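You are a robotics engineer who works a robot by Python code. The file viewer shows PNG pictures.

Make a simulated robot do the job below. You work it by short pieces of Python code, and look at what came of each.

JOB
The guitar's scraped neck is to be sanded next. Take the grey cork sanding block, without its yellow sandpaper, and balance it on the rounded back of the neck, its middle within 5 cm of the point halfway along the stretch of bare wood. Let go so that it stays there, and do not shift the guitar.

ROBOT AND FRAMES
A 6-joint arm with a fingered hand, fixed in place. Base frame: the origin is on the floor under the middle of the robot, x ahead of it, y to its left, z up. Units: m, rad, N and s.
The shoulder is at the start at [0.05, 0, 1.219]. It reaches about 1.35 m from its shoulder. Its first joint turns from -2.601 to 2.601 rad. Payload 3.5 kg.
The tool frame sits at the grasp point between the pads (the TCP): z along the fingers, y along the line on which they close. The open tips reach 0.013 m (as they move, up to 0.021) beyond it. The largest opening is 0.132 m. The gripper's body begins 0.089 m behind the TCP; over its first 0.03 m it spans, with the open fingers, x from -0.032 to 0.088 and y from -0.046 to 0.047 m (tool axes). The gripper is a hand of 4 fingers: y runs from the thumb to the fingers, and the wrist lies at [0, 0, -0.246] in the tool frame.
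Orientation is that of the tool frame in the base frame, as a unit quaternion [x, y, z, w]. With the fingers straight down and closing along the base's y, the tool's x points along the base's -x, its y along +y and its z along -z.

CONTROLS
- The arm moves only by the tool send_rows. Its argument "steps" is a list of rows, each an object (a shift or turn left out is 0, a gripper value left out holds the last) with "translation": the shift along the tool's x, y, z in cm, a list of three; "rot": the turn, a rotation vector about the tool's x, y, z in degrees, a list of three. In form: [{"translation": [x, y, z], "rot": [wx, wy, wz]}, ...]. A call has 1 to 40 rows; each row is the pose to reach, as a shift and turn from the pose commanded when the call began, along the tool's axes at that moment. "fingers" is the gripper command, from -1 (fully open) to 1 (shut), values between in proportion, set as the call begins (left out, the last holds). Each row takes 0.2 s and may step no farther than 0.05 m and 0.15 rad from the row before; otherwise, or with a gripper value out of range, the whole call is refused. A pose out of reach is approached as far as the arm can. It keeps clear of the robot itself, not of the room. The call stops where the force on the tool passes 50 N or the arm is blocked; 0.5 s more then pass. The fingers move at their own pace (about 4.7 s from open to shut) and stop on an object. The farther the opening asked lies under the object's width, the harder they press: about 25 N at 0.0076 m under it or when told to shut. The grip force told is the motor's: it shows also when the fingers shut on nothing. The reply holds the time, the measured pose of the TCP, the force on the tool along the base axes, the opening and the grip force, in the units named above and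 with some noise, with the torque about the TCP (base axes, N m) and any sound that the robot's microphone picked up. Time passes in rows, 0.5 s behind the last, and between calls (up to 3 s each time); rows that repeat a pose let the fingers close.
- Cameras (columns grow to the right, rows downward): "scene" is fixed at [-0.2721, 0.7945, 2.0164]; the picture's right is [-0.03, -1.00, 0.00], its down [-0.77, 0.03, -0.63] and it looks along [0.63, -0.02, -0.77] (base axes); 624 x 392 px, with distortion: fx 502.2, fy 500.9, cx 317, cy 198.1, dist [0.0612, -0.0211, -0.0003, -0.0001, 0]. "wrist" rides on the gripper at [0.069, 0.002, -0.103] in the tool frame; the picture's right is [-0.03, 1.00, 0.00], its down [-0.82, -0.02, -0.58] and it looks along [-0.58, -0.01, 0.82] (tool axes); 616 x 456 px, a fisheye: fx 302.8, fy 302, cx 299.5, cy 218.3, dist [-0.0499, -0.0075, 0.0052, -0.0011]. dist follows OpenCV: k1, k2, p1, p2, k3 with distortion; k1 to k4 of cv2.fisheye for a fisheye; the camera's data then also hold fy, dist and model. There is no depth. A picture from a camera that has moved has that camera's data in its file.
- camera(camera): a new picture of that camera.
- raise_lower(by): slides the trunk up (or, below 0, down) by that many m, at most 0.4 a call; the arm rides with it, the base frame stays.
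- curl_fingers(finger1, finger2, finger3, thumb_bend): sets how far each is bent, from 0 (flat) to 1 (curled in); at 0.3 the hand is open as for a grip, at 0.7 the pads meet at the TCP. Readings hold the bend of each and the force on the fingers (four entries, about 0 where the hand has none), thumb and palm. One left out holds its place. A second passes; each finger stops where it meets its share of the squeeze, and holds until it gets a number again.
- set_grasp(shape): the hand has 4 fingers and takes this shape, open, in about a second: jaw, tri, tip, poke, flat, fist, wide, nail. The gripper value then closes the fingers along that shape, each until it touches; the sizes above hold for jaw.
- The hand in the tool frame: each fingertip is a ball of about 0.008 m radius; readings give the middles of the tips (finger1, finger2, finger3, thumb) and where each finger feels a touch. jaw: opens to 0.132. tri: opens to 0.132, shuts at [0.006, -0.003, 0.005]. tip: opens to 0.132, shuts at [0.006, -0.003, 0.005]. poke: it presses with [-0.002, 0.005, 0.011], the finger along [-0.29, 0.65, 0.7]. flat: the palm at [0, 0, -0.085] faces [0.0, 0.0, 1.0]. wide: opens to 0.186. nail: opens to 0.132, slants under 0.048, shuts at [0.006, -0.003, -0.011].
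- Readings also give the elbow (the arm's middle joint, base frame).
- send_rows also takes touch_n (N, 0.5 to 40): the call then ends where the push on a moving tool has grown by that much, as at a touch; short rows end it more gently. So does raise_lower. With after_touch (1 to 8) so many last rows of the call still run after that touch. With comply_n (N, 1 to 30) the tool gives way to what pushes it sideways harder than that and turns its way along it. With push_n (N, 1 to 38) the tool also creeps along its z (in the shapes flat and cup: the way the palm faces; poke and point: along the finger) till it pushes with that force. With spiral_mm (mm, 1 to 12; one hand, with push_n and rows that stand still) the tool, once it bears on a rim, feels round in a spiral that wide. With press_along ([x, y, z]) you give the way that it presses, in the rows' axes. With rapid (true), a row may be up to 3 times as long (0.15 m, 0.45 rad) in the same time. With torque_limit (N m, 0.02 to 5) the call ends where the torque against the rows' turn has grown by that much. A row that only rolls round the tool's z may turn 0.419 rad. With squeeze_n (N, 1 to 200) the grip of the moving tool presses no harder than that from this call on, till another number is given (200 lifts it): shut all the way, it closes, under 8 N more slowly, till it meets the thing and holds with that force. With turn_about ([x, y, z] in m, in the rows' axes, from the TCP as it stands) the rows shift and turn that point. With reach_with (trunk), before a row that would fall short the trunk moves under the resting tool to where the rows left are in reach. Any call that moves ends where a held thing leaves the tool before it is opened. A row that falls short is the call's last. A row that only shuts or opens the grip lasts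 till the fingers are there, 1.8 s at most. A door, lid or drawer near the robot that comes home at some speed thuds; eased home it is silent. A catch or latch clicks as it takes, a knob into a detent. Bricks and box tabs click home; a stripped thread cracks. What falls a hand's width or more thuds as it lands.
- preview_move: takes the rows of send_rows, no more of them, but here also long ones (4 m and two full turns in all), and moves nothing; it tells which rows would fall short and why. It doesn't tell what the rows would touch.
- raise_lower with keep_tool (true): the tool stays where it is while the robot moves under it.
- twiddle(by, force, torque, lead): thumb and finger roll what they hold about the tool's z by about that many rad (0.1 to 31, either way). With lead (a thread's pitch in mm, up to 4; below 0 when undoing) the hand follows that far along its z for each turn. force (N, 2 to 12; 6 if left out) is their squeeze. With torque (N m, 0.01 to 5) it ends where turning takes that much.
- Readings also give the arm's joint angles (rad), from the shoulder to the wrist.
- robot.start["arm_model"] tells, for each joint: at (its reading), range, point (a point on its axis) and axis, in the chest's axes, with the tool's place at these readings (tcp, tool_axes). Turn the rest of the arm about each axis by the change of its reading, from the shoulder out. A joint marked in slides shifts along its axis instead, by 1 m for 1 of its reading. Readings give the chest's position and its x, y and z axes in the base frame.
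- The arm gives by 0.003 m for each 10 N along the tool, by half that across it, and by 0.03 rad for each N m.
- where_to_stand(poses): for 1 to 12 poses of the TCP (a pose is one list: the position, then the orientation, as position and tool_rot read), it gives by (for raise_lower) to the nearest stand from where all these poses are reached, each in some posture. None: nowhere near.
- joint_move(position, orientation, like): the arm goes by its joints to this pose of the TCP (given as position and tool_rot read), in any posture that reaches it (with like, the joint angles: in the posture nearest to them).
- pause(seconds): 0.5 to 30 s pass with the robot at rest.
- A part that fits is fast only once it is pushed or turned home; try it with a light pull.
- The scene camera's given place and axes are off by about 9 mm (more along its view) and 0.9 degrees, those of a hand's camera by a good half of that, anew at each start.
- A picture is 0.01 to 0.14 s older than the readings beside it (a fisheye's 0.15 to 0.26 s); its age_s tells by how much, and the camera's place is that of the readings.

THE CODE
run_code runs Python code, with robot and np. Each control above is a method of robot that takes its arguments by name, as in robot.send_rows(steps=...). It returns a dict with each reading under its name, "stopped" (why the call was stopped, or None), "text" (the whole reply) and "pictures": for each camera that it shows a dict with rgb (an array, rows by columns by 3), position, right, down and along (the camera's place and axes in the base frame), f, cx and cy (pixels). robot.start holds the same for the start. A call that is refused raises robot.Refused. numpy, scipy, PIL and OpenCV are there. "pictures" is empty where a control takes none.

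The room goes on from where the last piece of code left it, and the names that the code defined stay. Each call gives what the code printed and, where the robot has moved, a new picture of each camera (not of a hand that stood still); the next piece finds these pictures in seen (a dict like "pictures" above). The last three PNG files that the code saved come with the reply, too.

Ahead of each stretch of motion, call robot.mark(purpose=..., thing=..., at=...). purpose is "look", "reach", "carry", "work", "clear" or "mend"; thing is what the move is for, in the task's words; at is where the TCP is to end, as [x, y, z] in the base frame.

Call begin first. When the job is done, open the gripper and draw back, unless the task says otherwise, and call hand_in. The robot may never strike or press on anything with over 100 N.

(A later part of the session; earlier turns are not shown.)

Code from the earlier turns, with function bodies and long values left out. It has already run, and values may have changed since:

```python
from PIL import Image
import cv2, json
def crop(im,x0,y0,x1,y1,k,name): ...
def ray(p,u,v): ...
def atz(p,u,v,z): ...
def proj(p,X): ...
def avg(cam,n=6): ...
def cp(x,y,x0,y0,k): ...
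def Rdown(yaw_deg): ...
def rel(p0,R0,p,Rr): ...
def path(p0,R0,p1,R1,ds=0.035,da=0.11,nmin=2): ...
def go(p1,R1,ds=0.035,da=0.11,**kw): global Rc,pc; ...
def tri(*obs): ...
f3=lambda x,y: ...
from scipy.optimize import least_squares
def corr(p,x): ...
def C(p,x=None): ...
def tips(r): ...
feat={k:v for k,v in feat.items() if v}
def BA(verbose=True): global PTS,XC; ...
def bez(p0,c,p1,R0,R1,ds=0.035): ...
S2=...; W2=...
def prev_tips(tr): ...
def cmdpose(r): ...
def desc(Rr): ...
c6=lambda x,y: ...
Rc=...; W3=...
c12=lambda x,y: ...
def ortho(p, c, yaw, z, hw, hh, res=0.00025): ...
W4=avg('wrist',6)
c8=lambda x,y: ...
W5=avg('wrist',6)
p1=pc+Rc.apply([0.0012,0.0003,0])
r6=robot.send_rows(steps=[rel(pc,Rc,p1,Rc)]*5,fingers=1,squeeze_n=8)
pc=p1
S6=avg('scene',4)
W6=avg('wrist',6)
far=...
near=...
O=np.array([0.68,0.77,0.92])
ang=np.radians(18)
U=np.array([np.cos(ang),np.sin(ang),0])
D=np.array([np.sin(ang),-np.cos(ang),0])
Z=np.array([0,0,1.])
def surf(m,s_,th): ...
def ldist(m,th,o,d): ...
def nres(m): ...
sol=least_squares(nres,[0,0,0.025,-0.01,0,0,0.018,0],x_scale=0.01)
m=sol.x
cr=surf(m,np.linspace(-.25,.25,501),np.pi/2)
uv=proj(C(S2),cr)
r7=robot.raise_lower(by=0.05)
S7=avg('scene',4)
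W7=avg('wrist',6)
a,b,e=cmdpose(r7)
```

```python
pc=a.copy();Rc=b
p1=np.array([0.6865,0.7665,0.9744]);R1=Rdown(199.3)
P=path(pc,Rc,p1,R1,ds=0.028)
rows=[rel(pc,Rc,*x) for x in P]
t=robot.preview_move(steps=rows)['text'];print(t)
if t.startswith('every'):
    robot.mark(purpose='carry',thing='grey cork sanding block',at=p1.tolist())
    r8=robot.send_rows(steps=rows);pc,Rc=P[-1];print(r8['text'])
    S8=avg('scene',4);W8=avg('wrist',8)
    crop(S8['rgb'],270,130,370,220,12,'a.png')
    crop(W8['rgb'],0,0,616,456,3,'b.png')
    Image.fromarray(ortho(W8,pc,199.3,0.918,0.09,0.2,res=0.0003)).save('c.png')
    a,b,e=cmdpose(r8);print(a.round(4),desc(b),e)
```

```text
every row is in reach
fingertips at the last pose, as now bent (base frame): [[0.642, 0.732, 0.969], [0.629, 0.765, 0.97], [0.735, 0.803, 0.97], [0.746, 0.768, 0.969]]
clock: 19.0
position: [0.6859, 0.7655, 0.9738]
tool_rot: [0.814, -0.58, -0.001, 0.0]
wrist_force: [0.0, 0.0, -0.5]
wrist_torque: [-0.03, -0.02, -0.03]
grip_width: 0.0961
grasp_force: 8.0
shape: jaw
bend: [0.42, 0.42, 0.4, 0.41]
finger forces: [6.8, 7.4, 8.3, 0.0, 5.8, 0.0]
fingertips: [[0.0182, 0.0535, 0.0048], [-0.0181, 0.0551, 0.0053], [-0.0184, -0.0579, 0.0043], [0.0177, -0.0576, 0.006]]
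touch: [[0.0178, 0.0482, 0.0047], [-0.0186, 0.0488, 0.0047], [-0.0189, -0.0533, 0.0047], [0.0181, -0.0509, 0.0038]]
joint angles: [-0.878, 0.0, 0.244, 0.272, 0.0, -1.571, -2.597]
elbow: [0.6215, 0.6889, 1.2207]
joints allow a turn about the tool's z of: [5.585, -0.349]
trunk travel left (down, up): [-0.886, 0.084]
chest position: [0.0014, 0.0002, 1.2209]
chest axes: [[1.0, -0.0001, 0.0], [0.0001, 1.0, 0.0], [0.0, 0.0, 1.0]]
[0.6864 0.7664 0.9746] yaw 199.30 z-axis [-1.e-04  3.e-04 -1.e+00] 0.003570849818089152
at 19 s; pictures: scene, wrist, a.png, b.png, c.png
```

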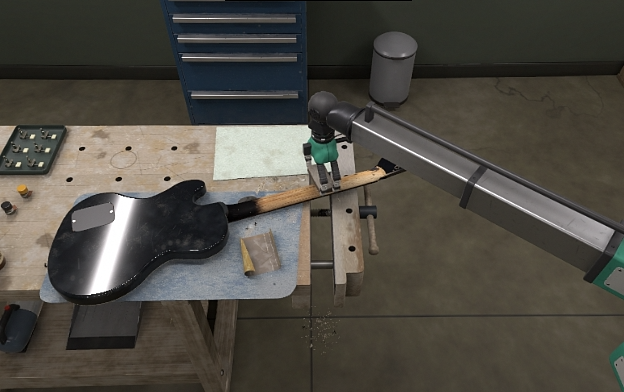

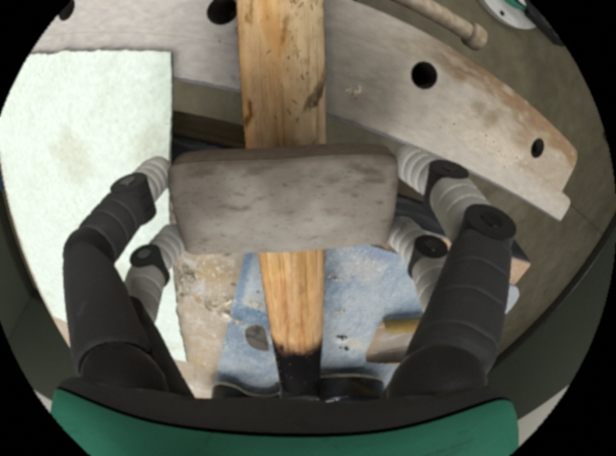

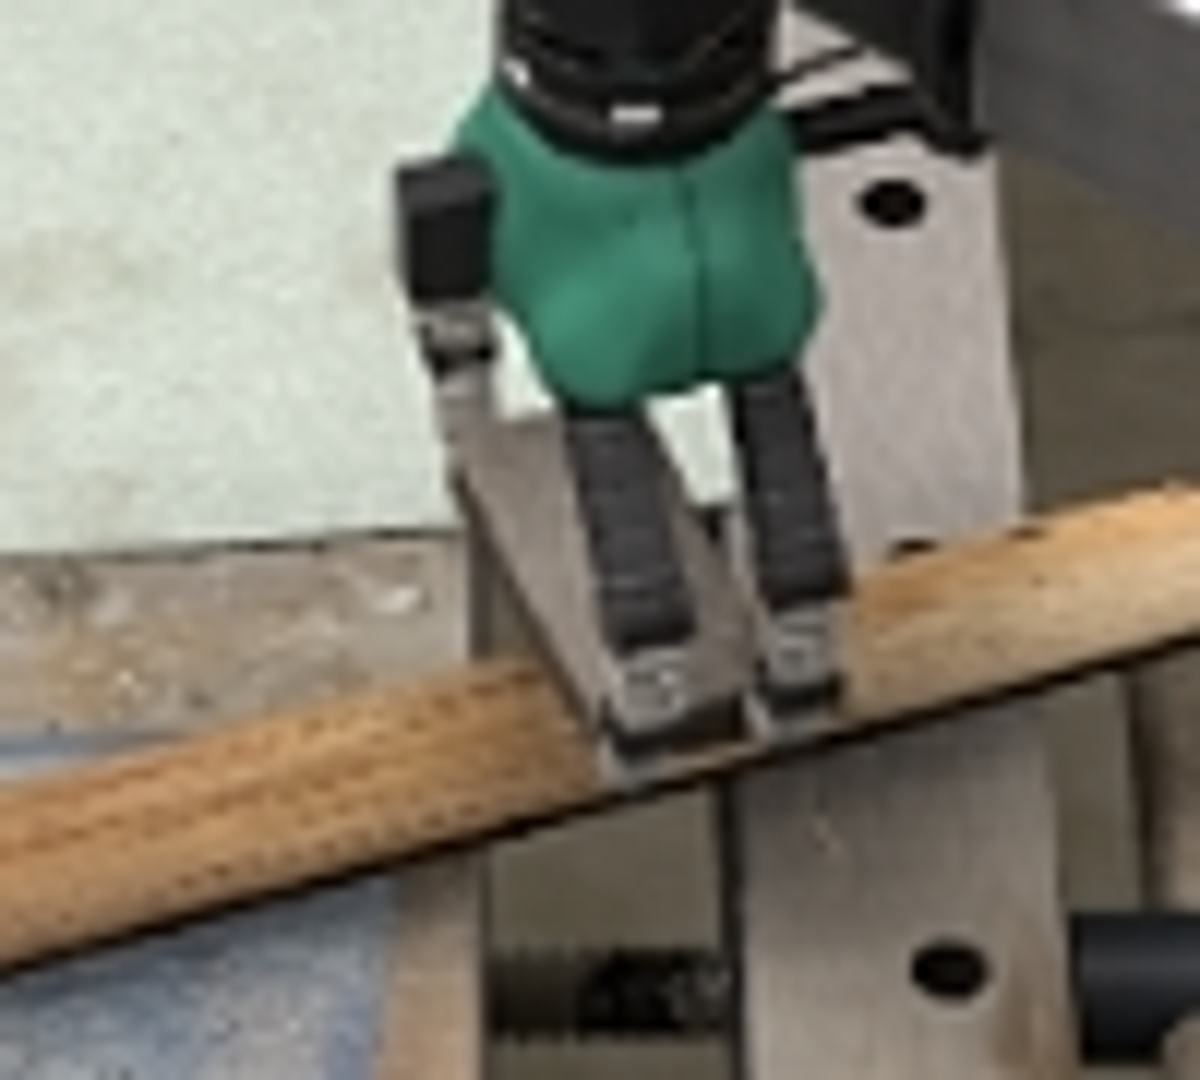

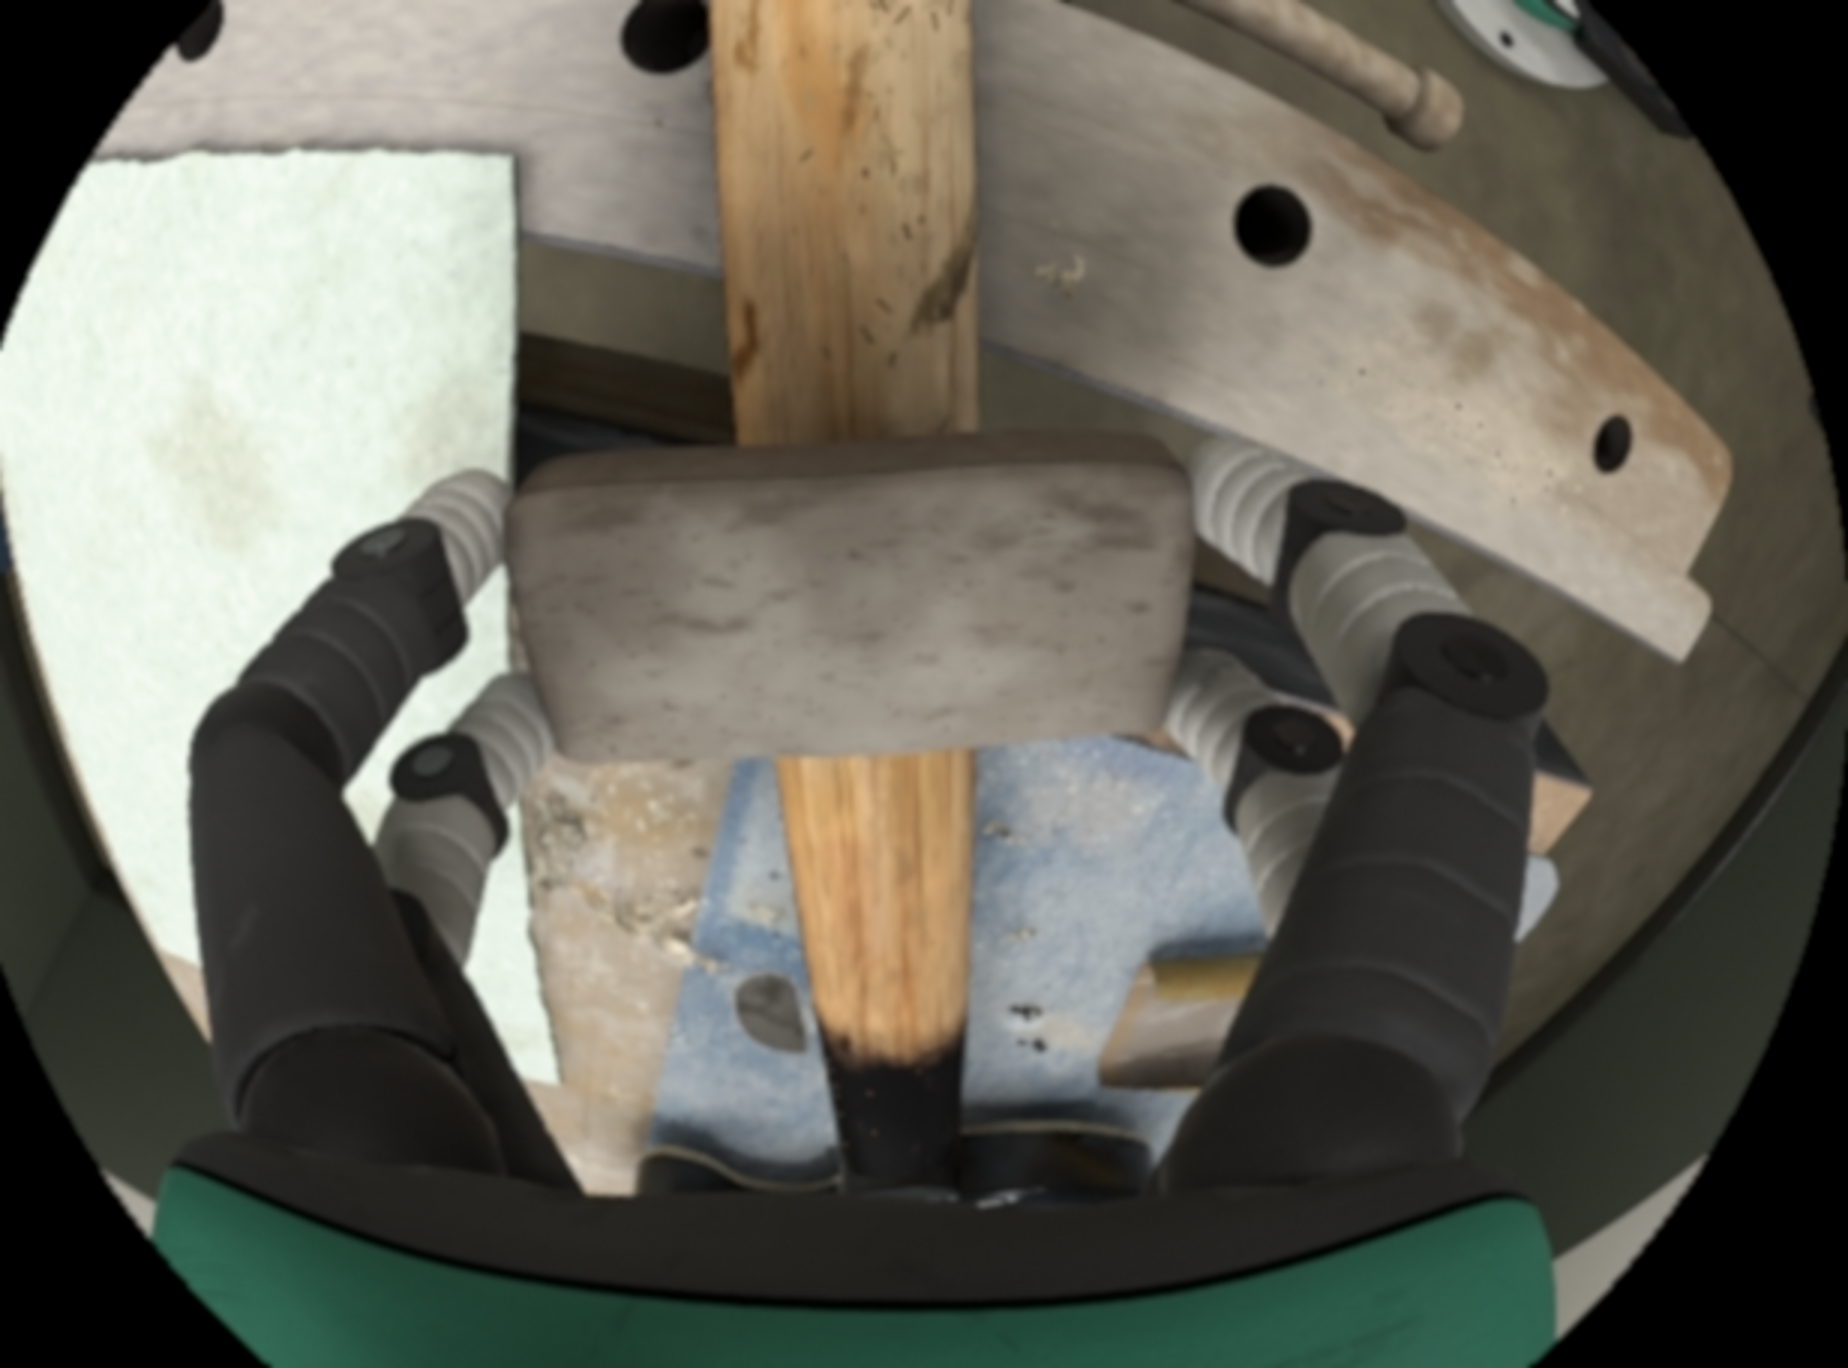

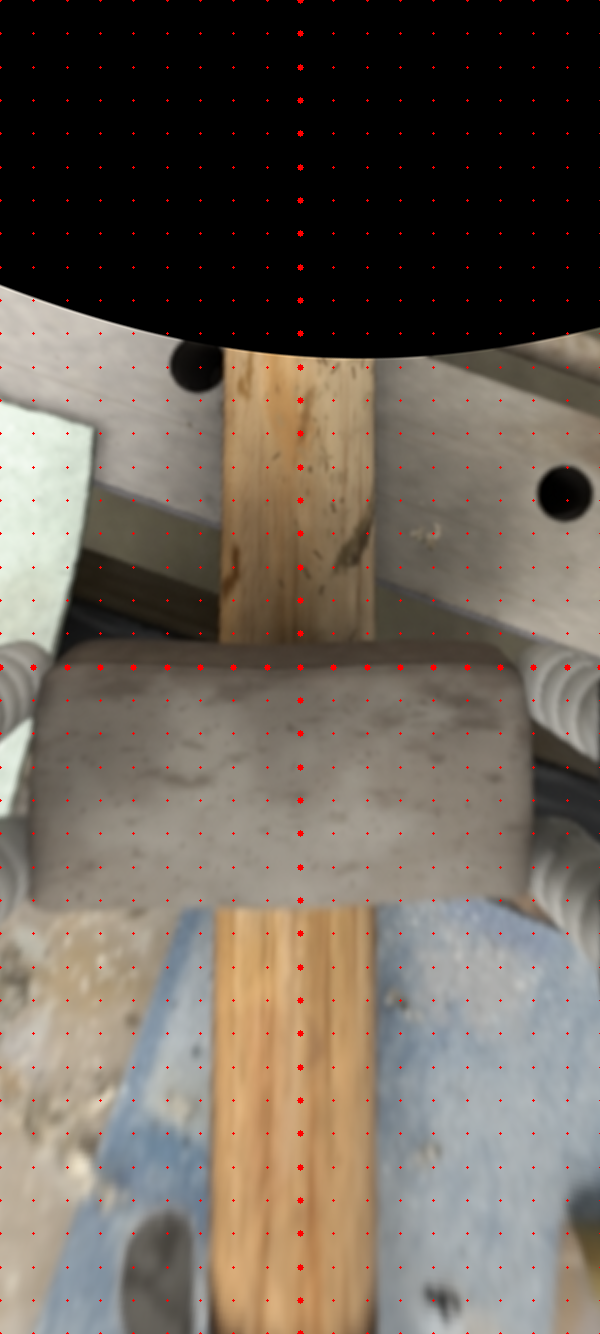

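```python
feat['h2'].append((W8,f3(1272,226)));feat['h1'].append((W8,f3(1612,444)));feat['m1'].append((W8,f3(1026,1011)));feat['m2'].append((W8,f3(1037,1044)))
feat['mark'].append((W8,f3(945,292),2));feat['corner'].append((W8,f3(1592,793)))
BA()
def orth(p,c,yaw,z,a,b):
    M=Rdown(yaw).as_matrix();A,Bb=np.meshgrid(a,b);X=np.array([c[0],c[1],z])+A[...,None]*M[:,1]+Bb[...,None]*M[:,0]
    uv=proj(C(p),X.reshape(-1,3)).reshape(*A.shape,2).astype(np.float32)
    return cv2.remap(np.asarray(p['rgb']).astype(np.float32),uv[...,0],uv[...,1],cv2.INTER_CUBIC)
def edges(p,c,z,xs,lo,hi,yaw=199.3):
    a=np.arange(-0.07,0.07,0.0001);out=[]
    for x in xs:
        im=orth(p,c,yaw,z,a,x+np.linspace(-.003,.003,13)).mean(0)
        from scipy.ndimage import gaussian_filter1d
        g=np.linalg.norm(gaussian_filter1d(im,4,axis=0,order=1),axis=1)
        l=a[np.argmax(g*((a<-lo)&(a>-hi)))];r_=a[np.argmax(g*((a>lo)&(a<hi)))];out.append((x,l,r_,(l+r_)/2,r_-l))
    return (np.array(out)*1000).round(1)
print(edges(W8,pc,0.918,[0.075,0.06,0.045,0.03,0.015,-0.085,-0.1,-0.12,-0.14,-0.16],0.02,0.03))
print('cam in tool',Rc.inv().apply(C(W8)['position']-pc))
Image.fromarray(ortho(W8,pc,199.3,pc[2]+0.001,0.07,0.045,res=0.0001)).save('a.png')
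side=[(W8,f3(*q)) for q in [(715,120),(724,280),(736,430),(778,780),(794,890),(812,1000)]]
side2=[(W8,f3(*q)) for q in [(973,60),(978,200),(979,400),(977,780),(972,900),(967,1000)]]
def nres2(m):
    out=list(nres(m))
    for p,uv in side:
        o,d=ray(C(p),*uv);out.append(1500*max(ldist(m,th,o,d) for th in np.linspace(0,np.pi,61)))
    for p,uv in side2:
        o,d=ray(C(p),*uv);out.append(1500*min(ldist(m,th,o,d) for th in np.linspace(0,np.pi,61)))
    return np.array(out)
sol=least_squares(nres2,m,x_scale=0.01);m=sol.x;print(m.round(4),sol.fun.round(1))
print(Rc.inv().apply(surf(m,[-0.184,0.005,0.195],np.pi/2)-pc))
```

```text
k radial [-0.5 -0.2]; k radial [-0.1 -0.1]; k radial [0.7 0.6]; k radial [ 0.3 -0.2]; k radial [ 0.1 -0.3]; k radial [ 0.1 -0.2]; k fisheye [2.6 0.1]; k fisheye [2.6 0.2]; k fisheye [-0.9 -2.6]; k fisheye [-0.2  3. ]; k radial [-0.4 -0.1]; k radial [-0.3 -0.5]; k radial [ 0.2 -0.3]; k radial [0.4 0. ]; k fisheye [-1.  -0.1]; k fisheye [-0.3 -0.4]; k fisheye [ 0.7 -0.8]; k fisheye [0.5 0.6]; 
 h1 [0.4926 0.6902 0.9002] [[-0.1, 0.2], [0.2, 0.5], [0.0, -0.2]]
 h2 [0.6213 0.6903 0.9005] [[0.0, 0.1], [0.3, 0.8], [0.1, -0.4], [-0.1, -0.1]]
 cross [ 7.484e-01  7.986e-01 -1.000e-04] [[-0.0, -0.0], [-0.2, 0.0], [0.0, 0.9], [0.5, -0.2], [-0.0, -0.5]]
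 mark [0.6839 0.7254 0.9239] [[-0.8, 0.8], [-0.1, 0.2], [0.4, 1.1], [0.1, -1.0]]
 t1 [0.7689 0.4774 0.963 ] [[-0.0, 0.0], [-0.0, 0.0]]
 t2 [0.8058 0.4902 0.9631] [[-0.1, 0.1], [-0.2, 0.0]]
 m1 [0.5728 0.9498 0.9066] [[-0.3, 0.8], [-1.2, -1.6], [-0.3, 1.8], [1.1, 1.0]]
 m2 [0.559  0.9717 0.9065] [[-0.0, 0.2], [-0.7, -1.8], [0.1, 0.1], [-0.0, 0.8], [0.6, 0.7]]
 m3 [0.3877 0.8907 0.9065] [[0.1, -0.4], [0.8, -0.7], [-0.5, 0.6]]
 bA [0.5189 0.9606 0.9264] [[-0.1, -0.4], [1.0, -1.3], [-0.2, -0.1], [-1.0, 2.0]]
 bB [0.53   0.9144 0.925 ] [[0.3, -0.3], [0.2, -0.3], [-0.0, 0.6], [0.1, -0.0]]
 bC [0.4369 0.8901 0.9245] [[0.3, -0.3], [0.2, -0.8], [-1.6, 1.1], [2.0, 0.2]]
 bD [0.4242 0.9332 0.9242] [[0.4, -0.0], [-0.4, -1.2], [-0.7, 0.7], [1.7, 1.4]]
 pR1 [0.5441 0.9076 0.9284] [[-0.4, -0.5], [-0.0, 0.1], [0.2, 0.3], [-0.1, -0.3]]
 pL2 [0.4076 0.9373 0.9362] [[0.2, -0.4], [0.8, -0.6], [-0.2, 0.2]]
 pR2 [0.4303 0.8787 0.9289] [[-0.8, -1.2], [0.4, -0.4], [-1.0, 0.4], [0.6, -0.1]]
 pR3 [0.504  0.8973 0.9308] [[0.3, -0.2], [-0.1, -0.4], [-0.1, 0.4]]
 s1 [0.4393 0.9108 0.9272] [[-0.3, -0.8], [-1.4, -0.1], [1.2, 0.5]]
 s2 [0.4952 0.926  0.9281] [[-0.2, -0.2], [-0.1, -0.5], [0.2, 0.5]]
 s4 [0.5207 0.8706 0.9088] [[0.1, -0.1], [0.5, 0.8], [-0.5, -0.5]]
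 s5 [0.4292 0.8334 0.9058] [[-0.6, -0.7], [-1.5, 0.8], [1.6, -0.2]]
 corner [0.3848 0.8021 0.9   ] [[0.0, 0.1], [-0.5, 0.0], [0.1, 0.1], [0.6, 0.1]]
XC [-0.0055 -0.0075  0.0175  0.0103 -0.0075 -0.0148  0.0043  0.0031 -0.0035
  0.0085  0.012   0.0122]
[[  75.   -22.6   21.7   -0.4   44.3]
 [  60.   -22.9   21.9   -0.5   44.8]
 [  45.   -23.1   20.    -1.5   43.1]
 [  30.   -23.7   21.9   -0.9   45.6]
 [  15.   -24.2   22.    -1.1   46.2]
 [ -85.   -26.2   23.2   -1.5   49.4]
 [-100.   -26.6   22.    -2.3   48.6]
 [-120.   -26.8   22.4   -2.2   49.2]
 [-140.   -27.5   22.9   -2.3   50.4]
 [-160.   -26.2   23.5   -1.3   49.7]]
cam in tool [ 0.06983537  0.00666432 -0.10765719]
[ 0.0059  0.0165  0.0236 -0.0083 -0.0024 -0.0057  0.0146 -0.0006] [-0.4 -0.2 -0.6 -0.3 -0.4 -0.4  0.8  1.1  0.7  0.3 -0.6  0.2  0.2  0.5
  0.2  0.2 -0.3 -0.1 -0.4 -0.4  0.2  1.6 -1.2  0.1  0.6 -1.6 -1.6 -1.
 -0.1 -0.7 -0.   0.3  0.7  0.5 -0.5 -0.8 -0.7 -0.   0.4  0.9  0.8  0.8
 -0.   0.3  0.2  0.6  0.4  0.2  0.2  0.1 -0.  -0.3  0.1 -0.3  0.6  0.1
 -0.5]
[[-0.18933815 -0.00211108  0.04097763]
 [-0.00031622 -0.00093305  0.042165  ]
 [ 0.18970582  0.00025122  0.04335865]]
at 19 s; pictures: a.png
```

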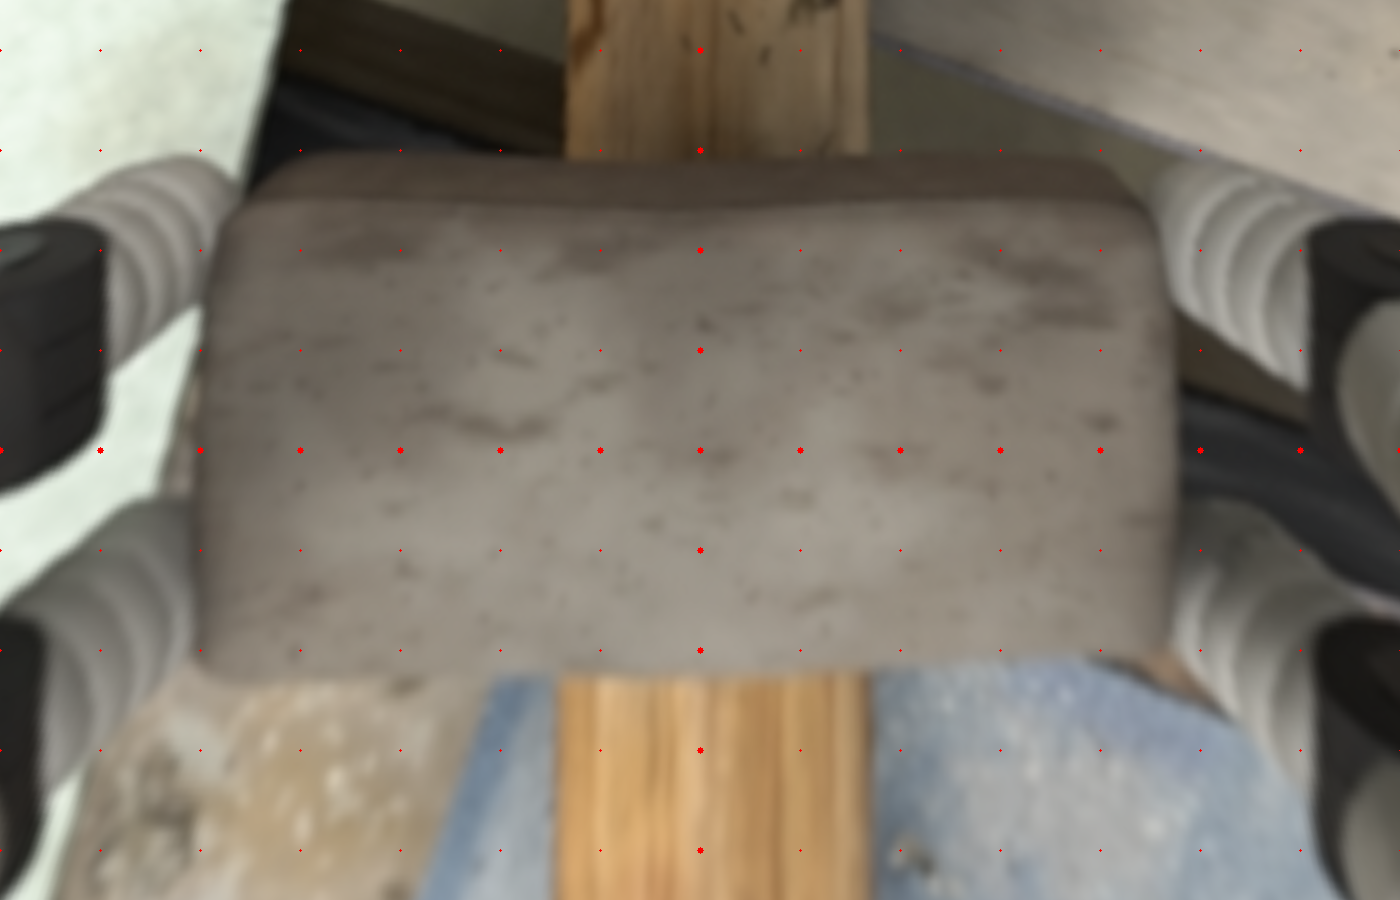

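```python
robot.mark(purpose='carry',thing='grey cork sanding block',at=[0.6865,0.7665,0.9495])
r9=robot.raise_lower(by=-0.022,touch_n=2);print(r9['text'])
S9=avg('scene',4);W9=avg('wrist',8)
a,b,e=cmdpose(r9);print(a.round(4),desc(b),e);pc=a.copy()
print(edges(W9,pc,0.918,[0.075,0.06,0.03,0.022,-0.07,-0.085,-0.1,-0.12,-0.14],0.02,0.03))
print('cam in tool',Rc.inv().apply(C(W9)['position']-pc))
crop(S9['rgb'],270,130,370,220,12,'a.png')
crop(W9['rgb'],0,0,616,456,3,'b.png')
Image.fromarray(ortho(W9,pc,199.3,pc[2]+0.001,0.07,0.045,res=0.0001)).save('c.png')
```

```text
clock: 20.9
position: [0.687, 0.7653, 0.9524]
tool_rot: [0.814, -0.58, -0.001, 0.0]
wrist_force: [-0.6, 0.5, -0.8]
wrist_torque: [-0.01, -0.03, 0.01]
grip_width: 0.0961
grasp_force: 8.0
shape: jaw
bend: [0.42, 0.42, 0.4, 0.41]
finger forces: [6.9, 7.3, 8.3, 0.0, 5.7, 0.0]
fingertips: [[0.0182, 0.0535, 0.0048], [-0.0181, 0.0551, 0.0053], [-0.0184, -0.0579, 0.0043], [0.0177, -0.0576, 0.006]]
touch: [[0.0183, 0.048, 0.0044], [-0.0183, 0.049, 0.0056], [-0.0191, -0.0532, 0.0051], [0.0177, -0.0509, 0.0046]]
joint angles: [-0.878, 0.0, 0.244, 0.272, -0.002, -1.571, -2.597]
elbow: [0.6241, 0.6848, 1.1964]
trunk travel left (down, up): [-0.864, 0.106]
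chest position: [0.0004, -0.0001, 1.1991]
chest axes: [[1.0, 0.0, -0.0001], [0.0, 1.0, -0.0001], [0.0001, 0.0001, 1.0]]
[0.6862 0.766  0.9521] yaw 199.30 z-axis [-1.e-04  3.e-04 -1.e+00] 0.003418102695676255
[[ 7.50e+01 -2.39e+01  2.01e+01 -1.90e+00  4.40e+01]
 [ 6.00e+01 -2.41e+01  2.02e+01 -1.90e+00  4.43e+01]
 [ 3.00e+01 -2.01e+01  2.02e+01  1.00e-01  4.03e+01]
 [ 2.20e+01 -2.53e+01  2.01e+01 -2.60e+00  4.54e+01]
 [-7.00e+01 -2.64e+01  2.02e+01 -3.10e+00  4.66e+01]
 [-8.50e+01 -2.75e+01  2.13e+01 -3.10e+00  4.88e+01]
 [-1.00e+02 -2.78e+01  2.11e+01 -3.30e+00  4.89e+01]
 [-1.20e+02 -2.82e+01  2.17e+01 -3.20e+00  4.99e+01]
 [-1.40e+02 -2.71e+01  2.16e+01 -2.70e+00  4.87e+01]]
cam in tool [ 0.07030024  0.00543883 -0.10787554]
at 21 s; pictures: scene, wrist, a.png, b.png, c.png
```

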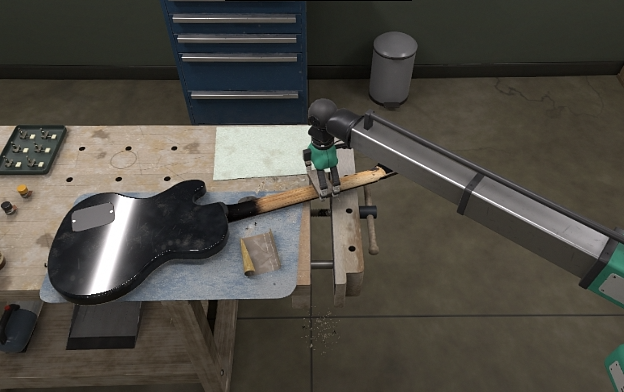

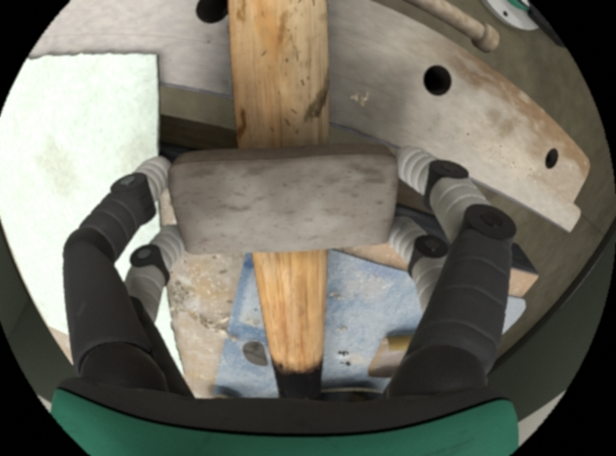

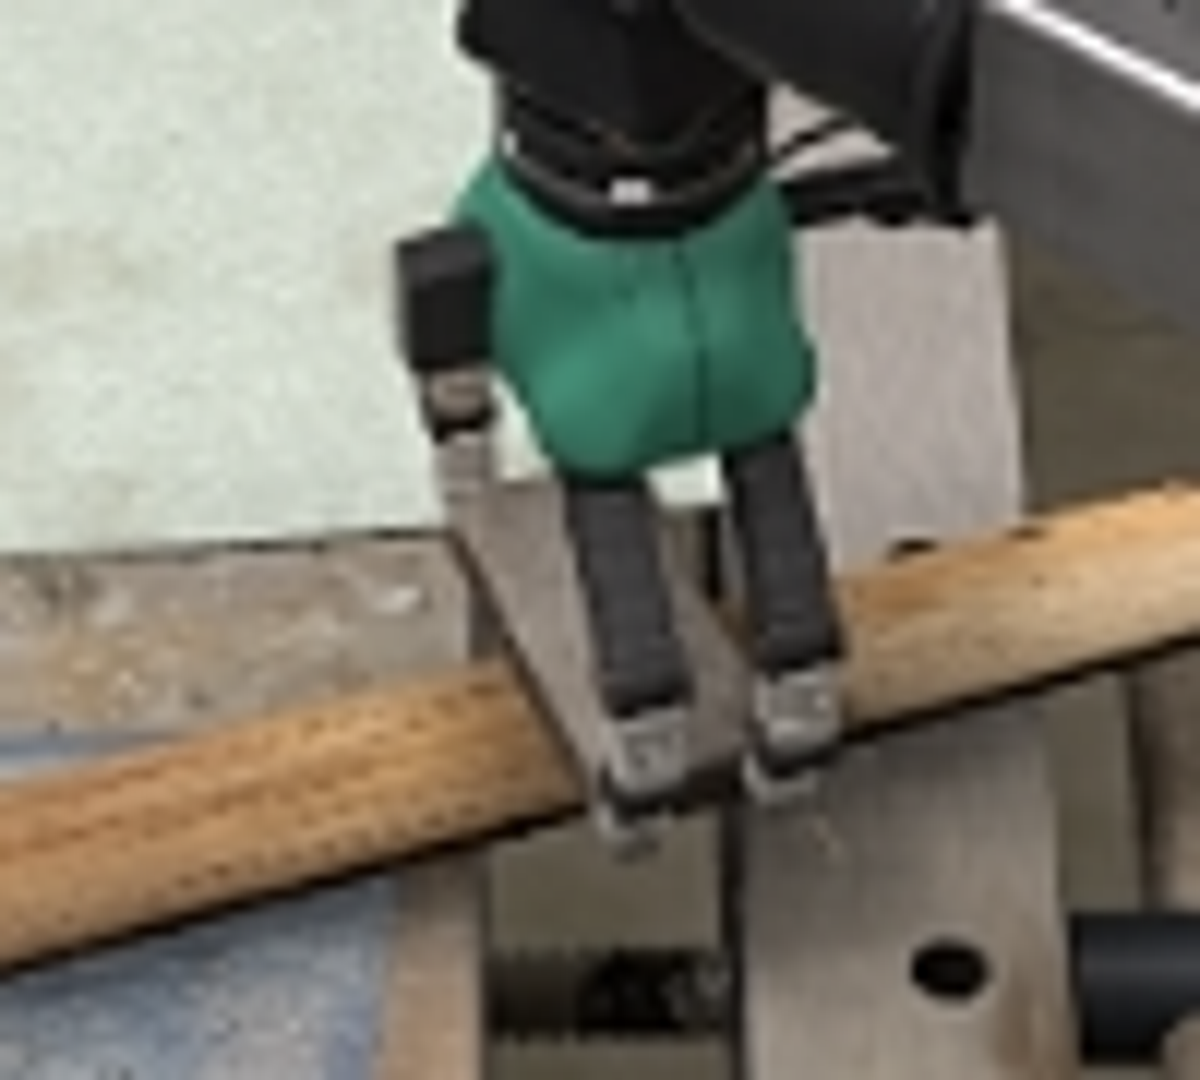

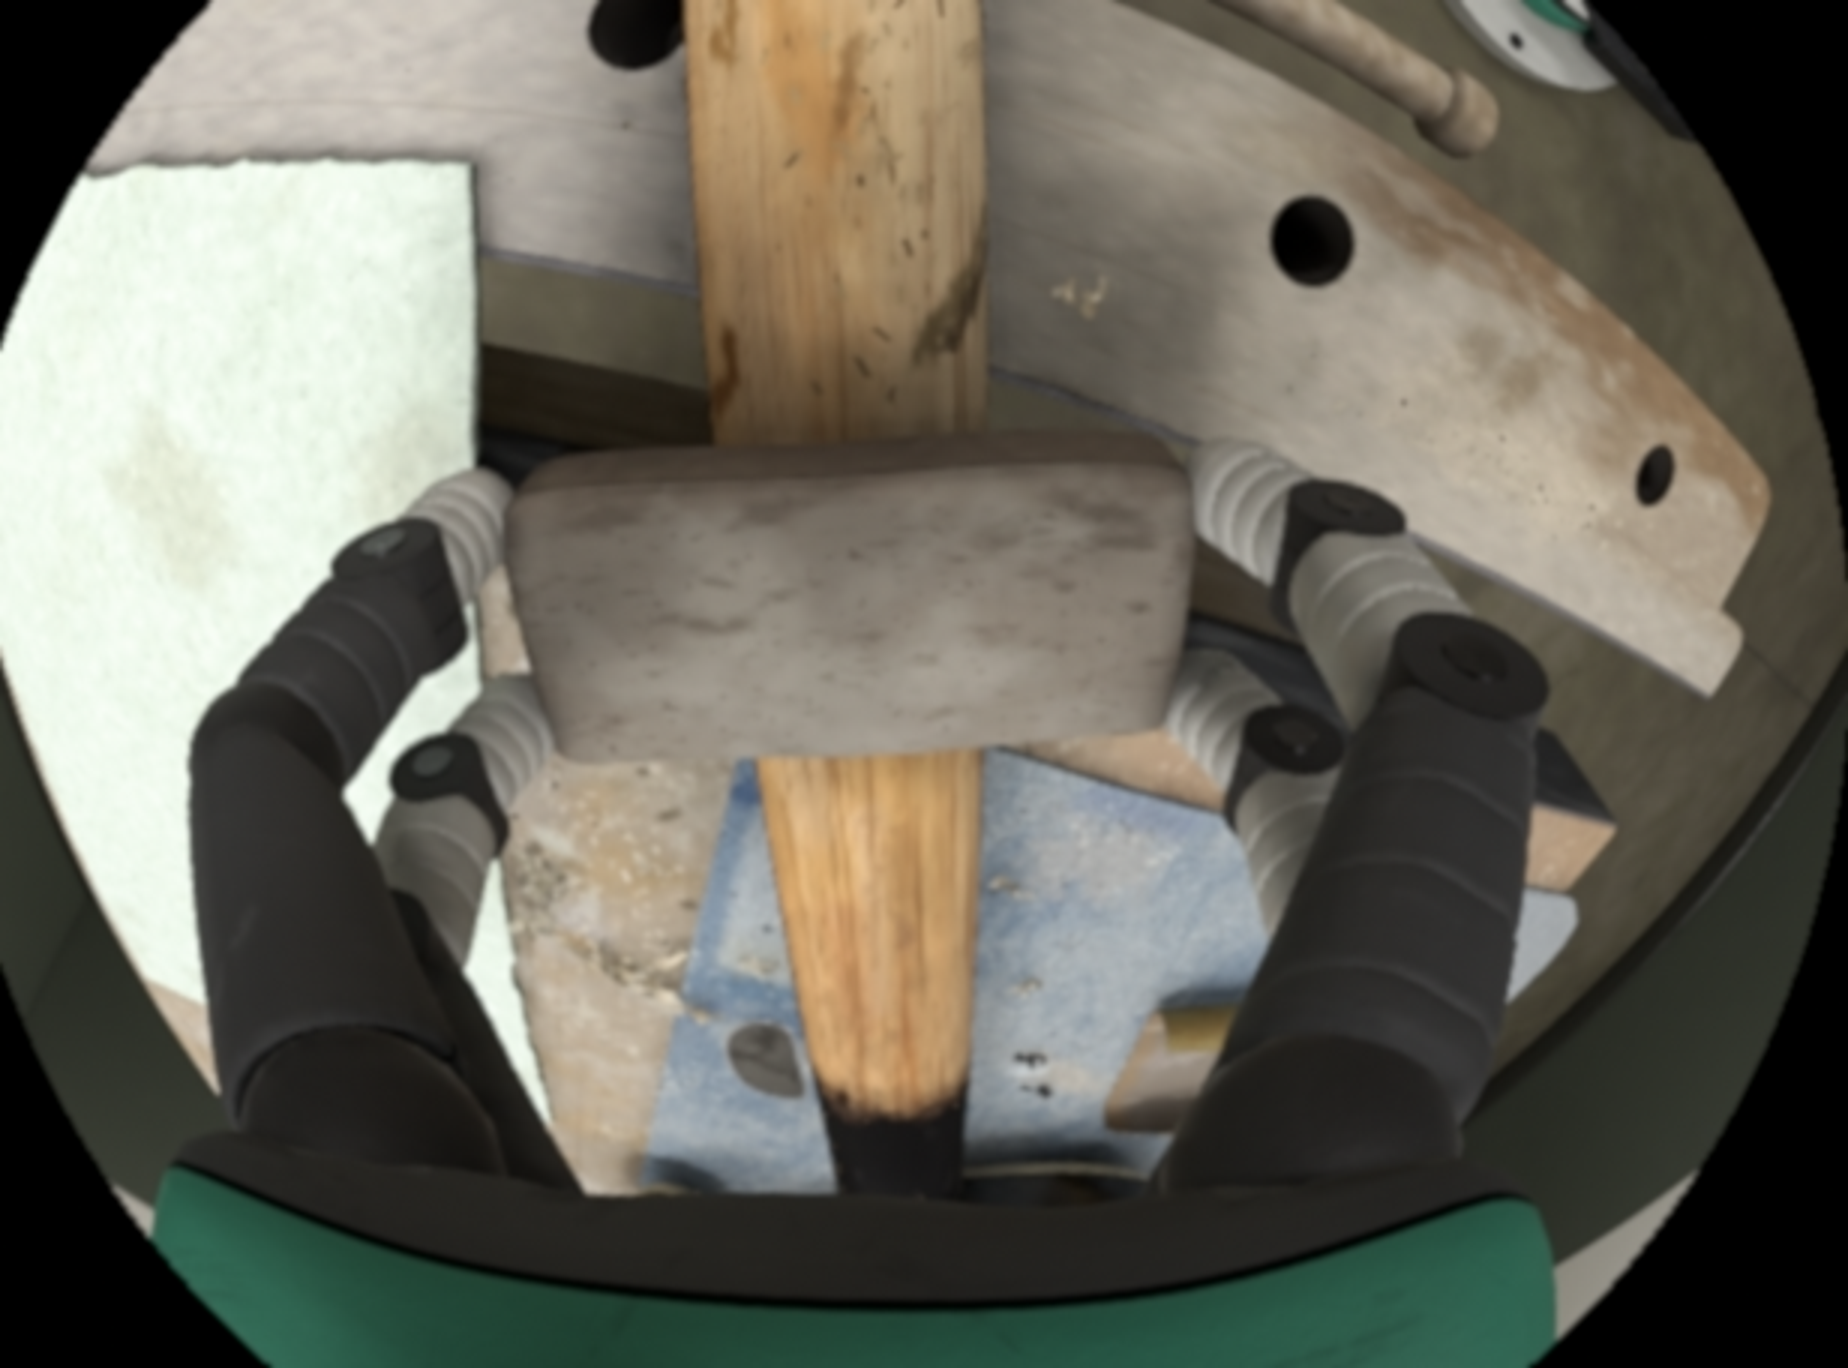

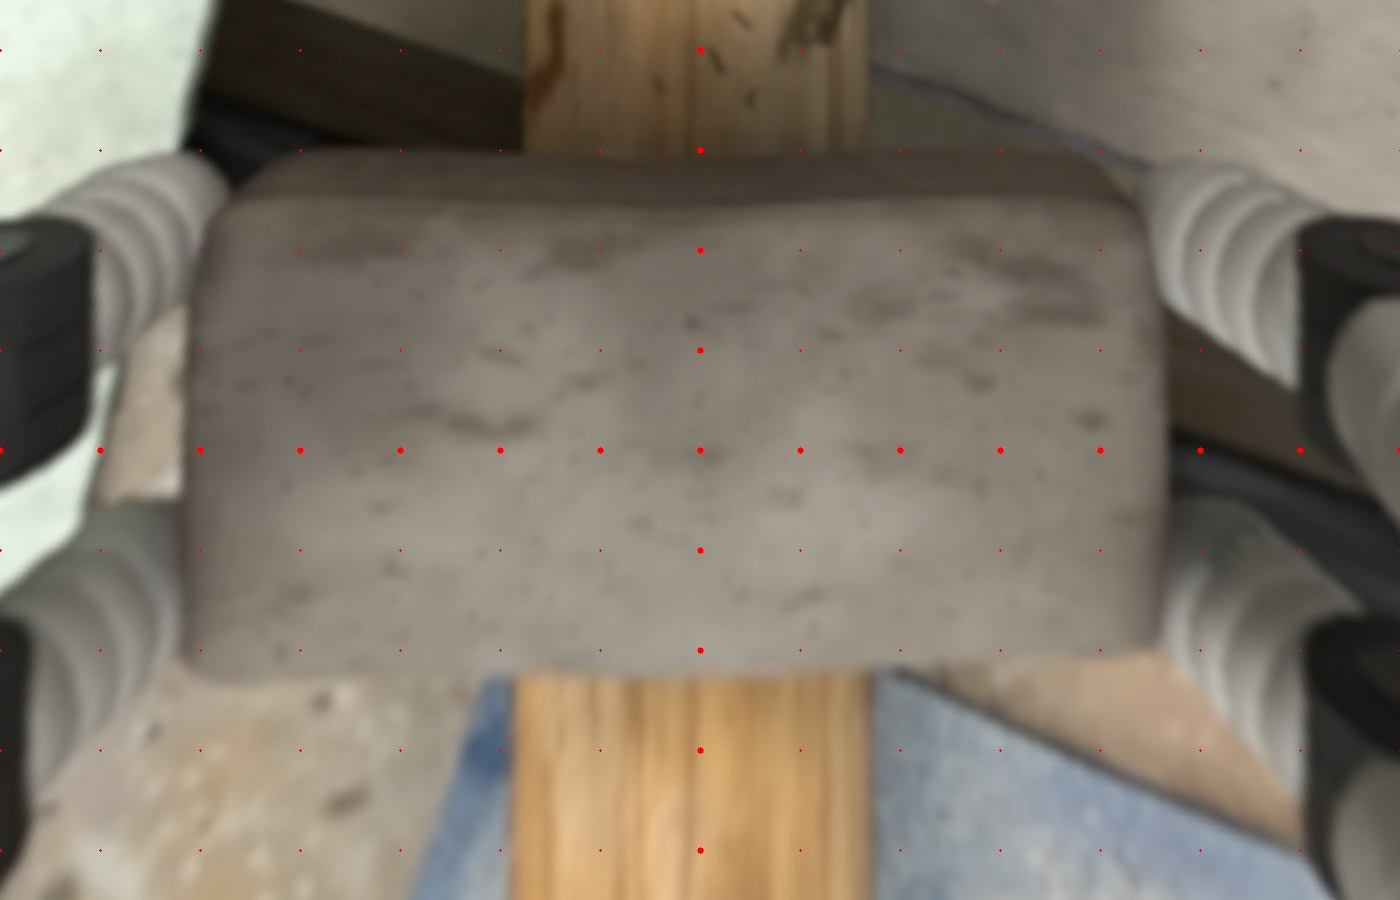

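```python
np.set_printoptions(suppress=True)
r10=robot.raise_lower(by=-0.0035,touch_n=1.5);print(r10['text'])
rr=[robot.camera(camera='wrist') for i in range(6)]
print([k for k in rr[0]])
if 'wrist_force' in rr[0]: print([x['wrist_force'] for x in rr],[x['wrist_torque'] for x in rr])
```

```text
clock: 21.9
position: [0.687, 0.7653, 0.9508]
tool_rot: [0.814, -0.58, 0.0, 0.0]
wrist_force: [0.0, 0.0, 1.2]
wrist_torque: [0.02, 0.01, -0.02]
grip_width: 0.0959
grasp_force: 7.7
shape: jaw
bend: [0.42, 0.42, 0.4, 0.41]
finger forces: [7.0, 7.5, 8.4, 0.0, 5.9, 0.1]
fingertips: [[0.0182, 0.0535, 0.0048], [-0.0181, 0.0551, 0.0053], [-0.0184, -0.0579, 0.0043], [0.0177, -0.0576, 0.006]]
touch: [[0.0184, 0.0481, 0.0057], [-0.018, 0.0496, 0.0053], [-0.0189, -0.0537, 0.0049], [0.0182, -0.0518, 0.0052]]
joint angles: [-0.878, 0.0, 0.244, 0.272, 0.0, -1.569, -2.597]
elbow: [0.6219, 0.6901, 1.1989]
trunk travel left (down, up): [-0.862, 0.108]
chest position: [-0.0002, 0.0008, 1.198]
chest axes: [[1.0, 0.0, 0.0001], [0.0, 1.0, 0.0001], [-0.0001, -0.0001, 1.0]]
stopped: the force on the tool changed by as much as was asked; the commanded pose is now the measured one
['stopped', 'text', 'taken', 'pictures']
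at 22 s; pictures: scene, wrist
```

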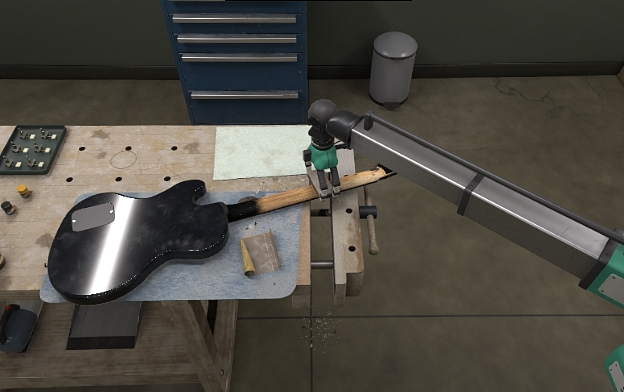

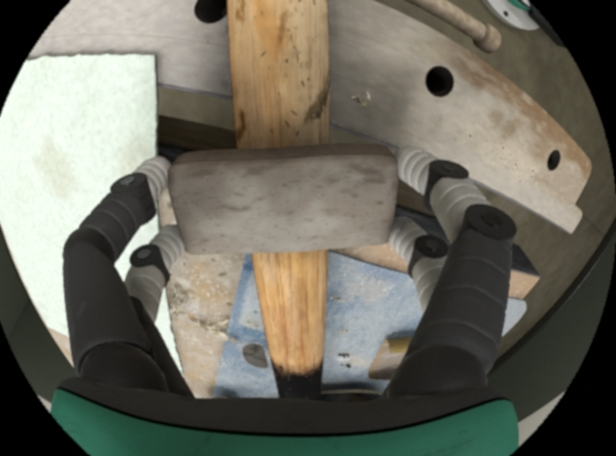

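```python
r11=robot.pause(seconds=1.0);print(r11['text'])
W10=avg('wrist',8)
pc=np.array(r11['position'])
print(edges(W10,pc,0.918,[0.075,0.06,0.022,-0.07,-0.085,-0.1,-0.12],0.019,0.03))
print(edges(W10,pc,pc[2]+0.001,[0.005,0,-0.003],0.044,0.054))
print(np.abs(W10['rgb'][170:240,190:380]-W9['rgb'][170:240,190:380]).mean())
crop(W10['rgb'],0,0,616,456,3,'b.png')
```

```text
clock: 22.9
position: [0.687, 0.7652, 0.9508]
tool_rot: [0.814, -0.58, 0.0, 0.0]
wrist_force: [0.2, -0.5, 1.5]
mean force: [0.24, 0.29, 1.26]
wrist_torque: [0.01, -0.02, 0.02]
grip_width: 0.0959
grasp_force: 8.5
shape: jaw
bend: [0.42, 0.42, 0.4, 0.41]
finger forces: [7.0, 7.4, 8.5, 0.0, 6.1, 0.0]
fingertips: [[0.0182, 0.0535, 0.0048], [-0.0181, 0.0551, 0.0053], [-0.0184, -0.0579, 0.0043], [0.0177, -0.0576, 0.006]]
touch: [[0.0186, 0.0474, 0.0048], [-0.0179, 0.0492, 0.0054], [-0.0192, -0.0533, 0.005], [0.018, -0.0522, 0.0047]]
joint angles: [-0.878, 0.0, 0.244, 0.272, 0.0, -1.571, -2.597]
elbow: [0.6219, 0.6901, 1.1989]
trunk travel left (down, up): [-0.862, 0.108]
chest position: [-0.0002, 0.0008, 1.198]
chest axes: [[1.0, 0.0, 0.0001], [0.0, 1.0, 0.0001], [-0.0001, -0.0001, 1.0]]
[[  75.   -24.    20.2   -1.9   44.2]
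 [  60.   -24.3   20.2   -2.    44.5]
 [  22.   -25.5   20.2   -2.6   45.7]
 [ -70.   -26.8   19.9   -3.4   46.7]
 [ -85.   -27.7   20.1   -3.8   47.8]
 [-100.   -28.1   20.9   -3.6   49. ]
 [-120.   -28.6   21.2   -3.7   49.8]]
[[  5.  -51.6  46.2  -2.7  97.8]
 [  0.  -51.8  46.5  -2.6  98.3]
 [ -3.  -51.8  46.5  -2.6  98.3]]
3.064561403508772
at 23 s; pictures: scene, wrist, b.png
```

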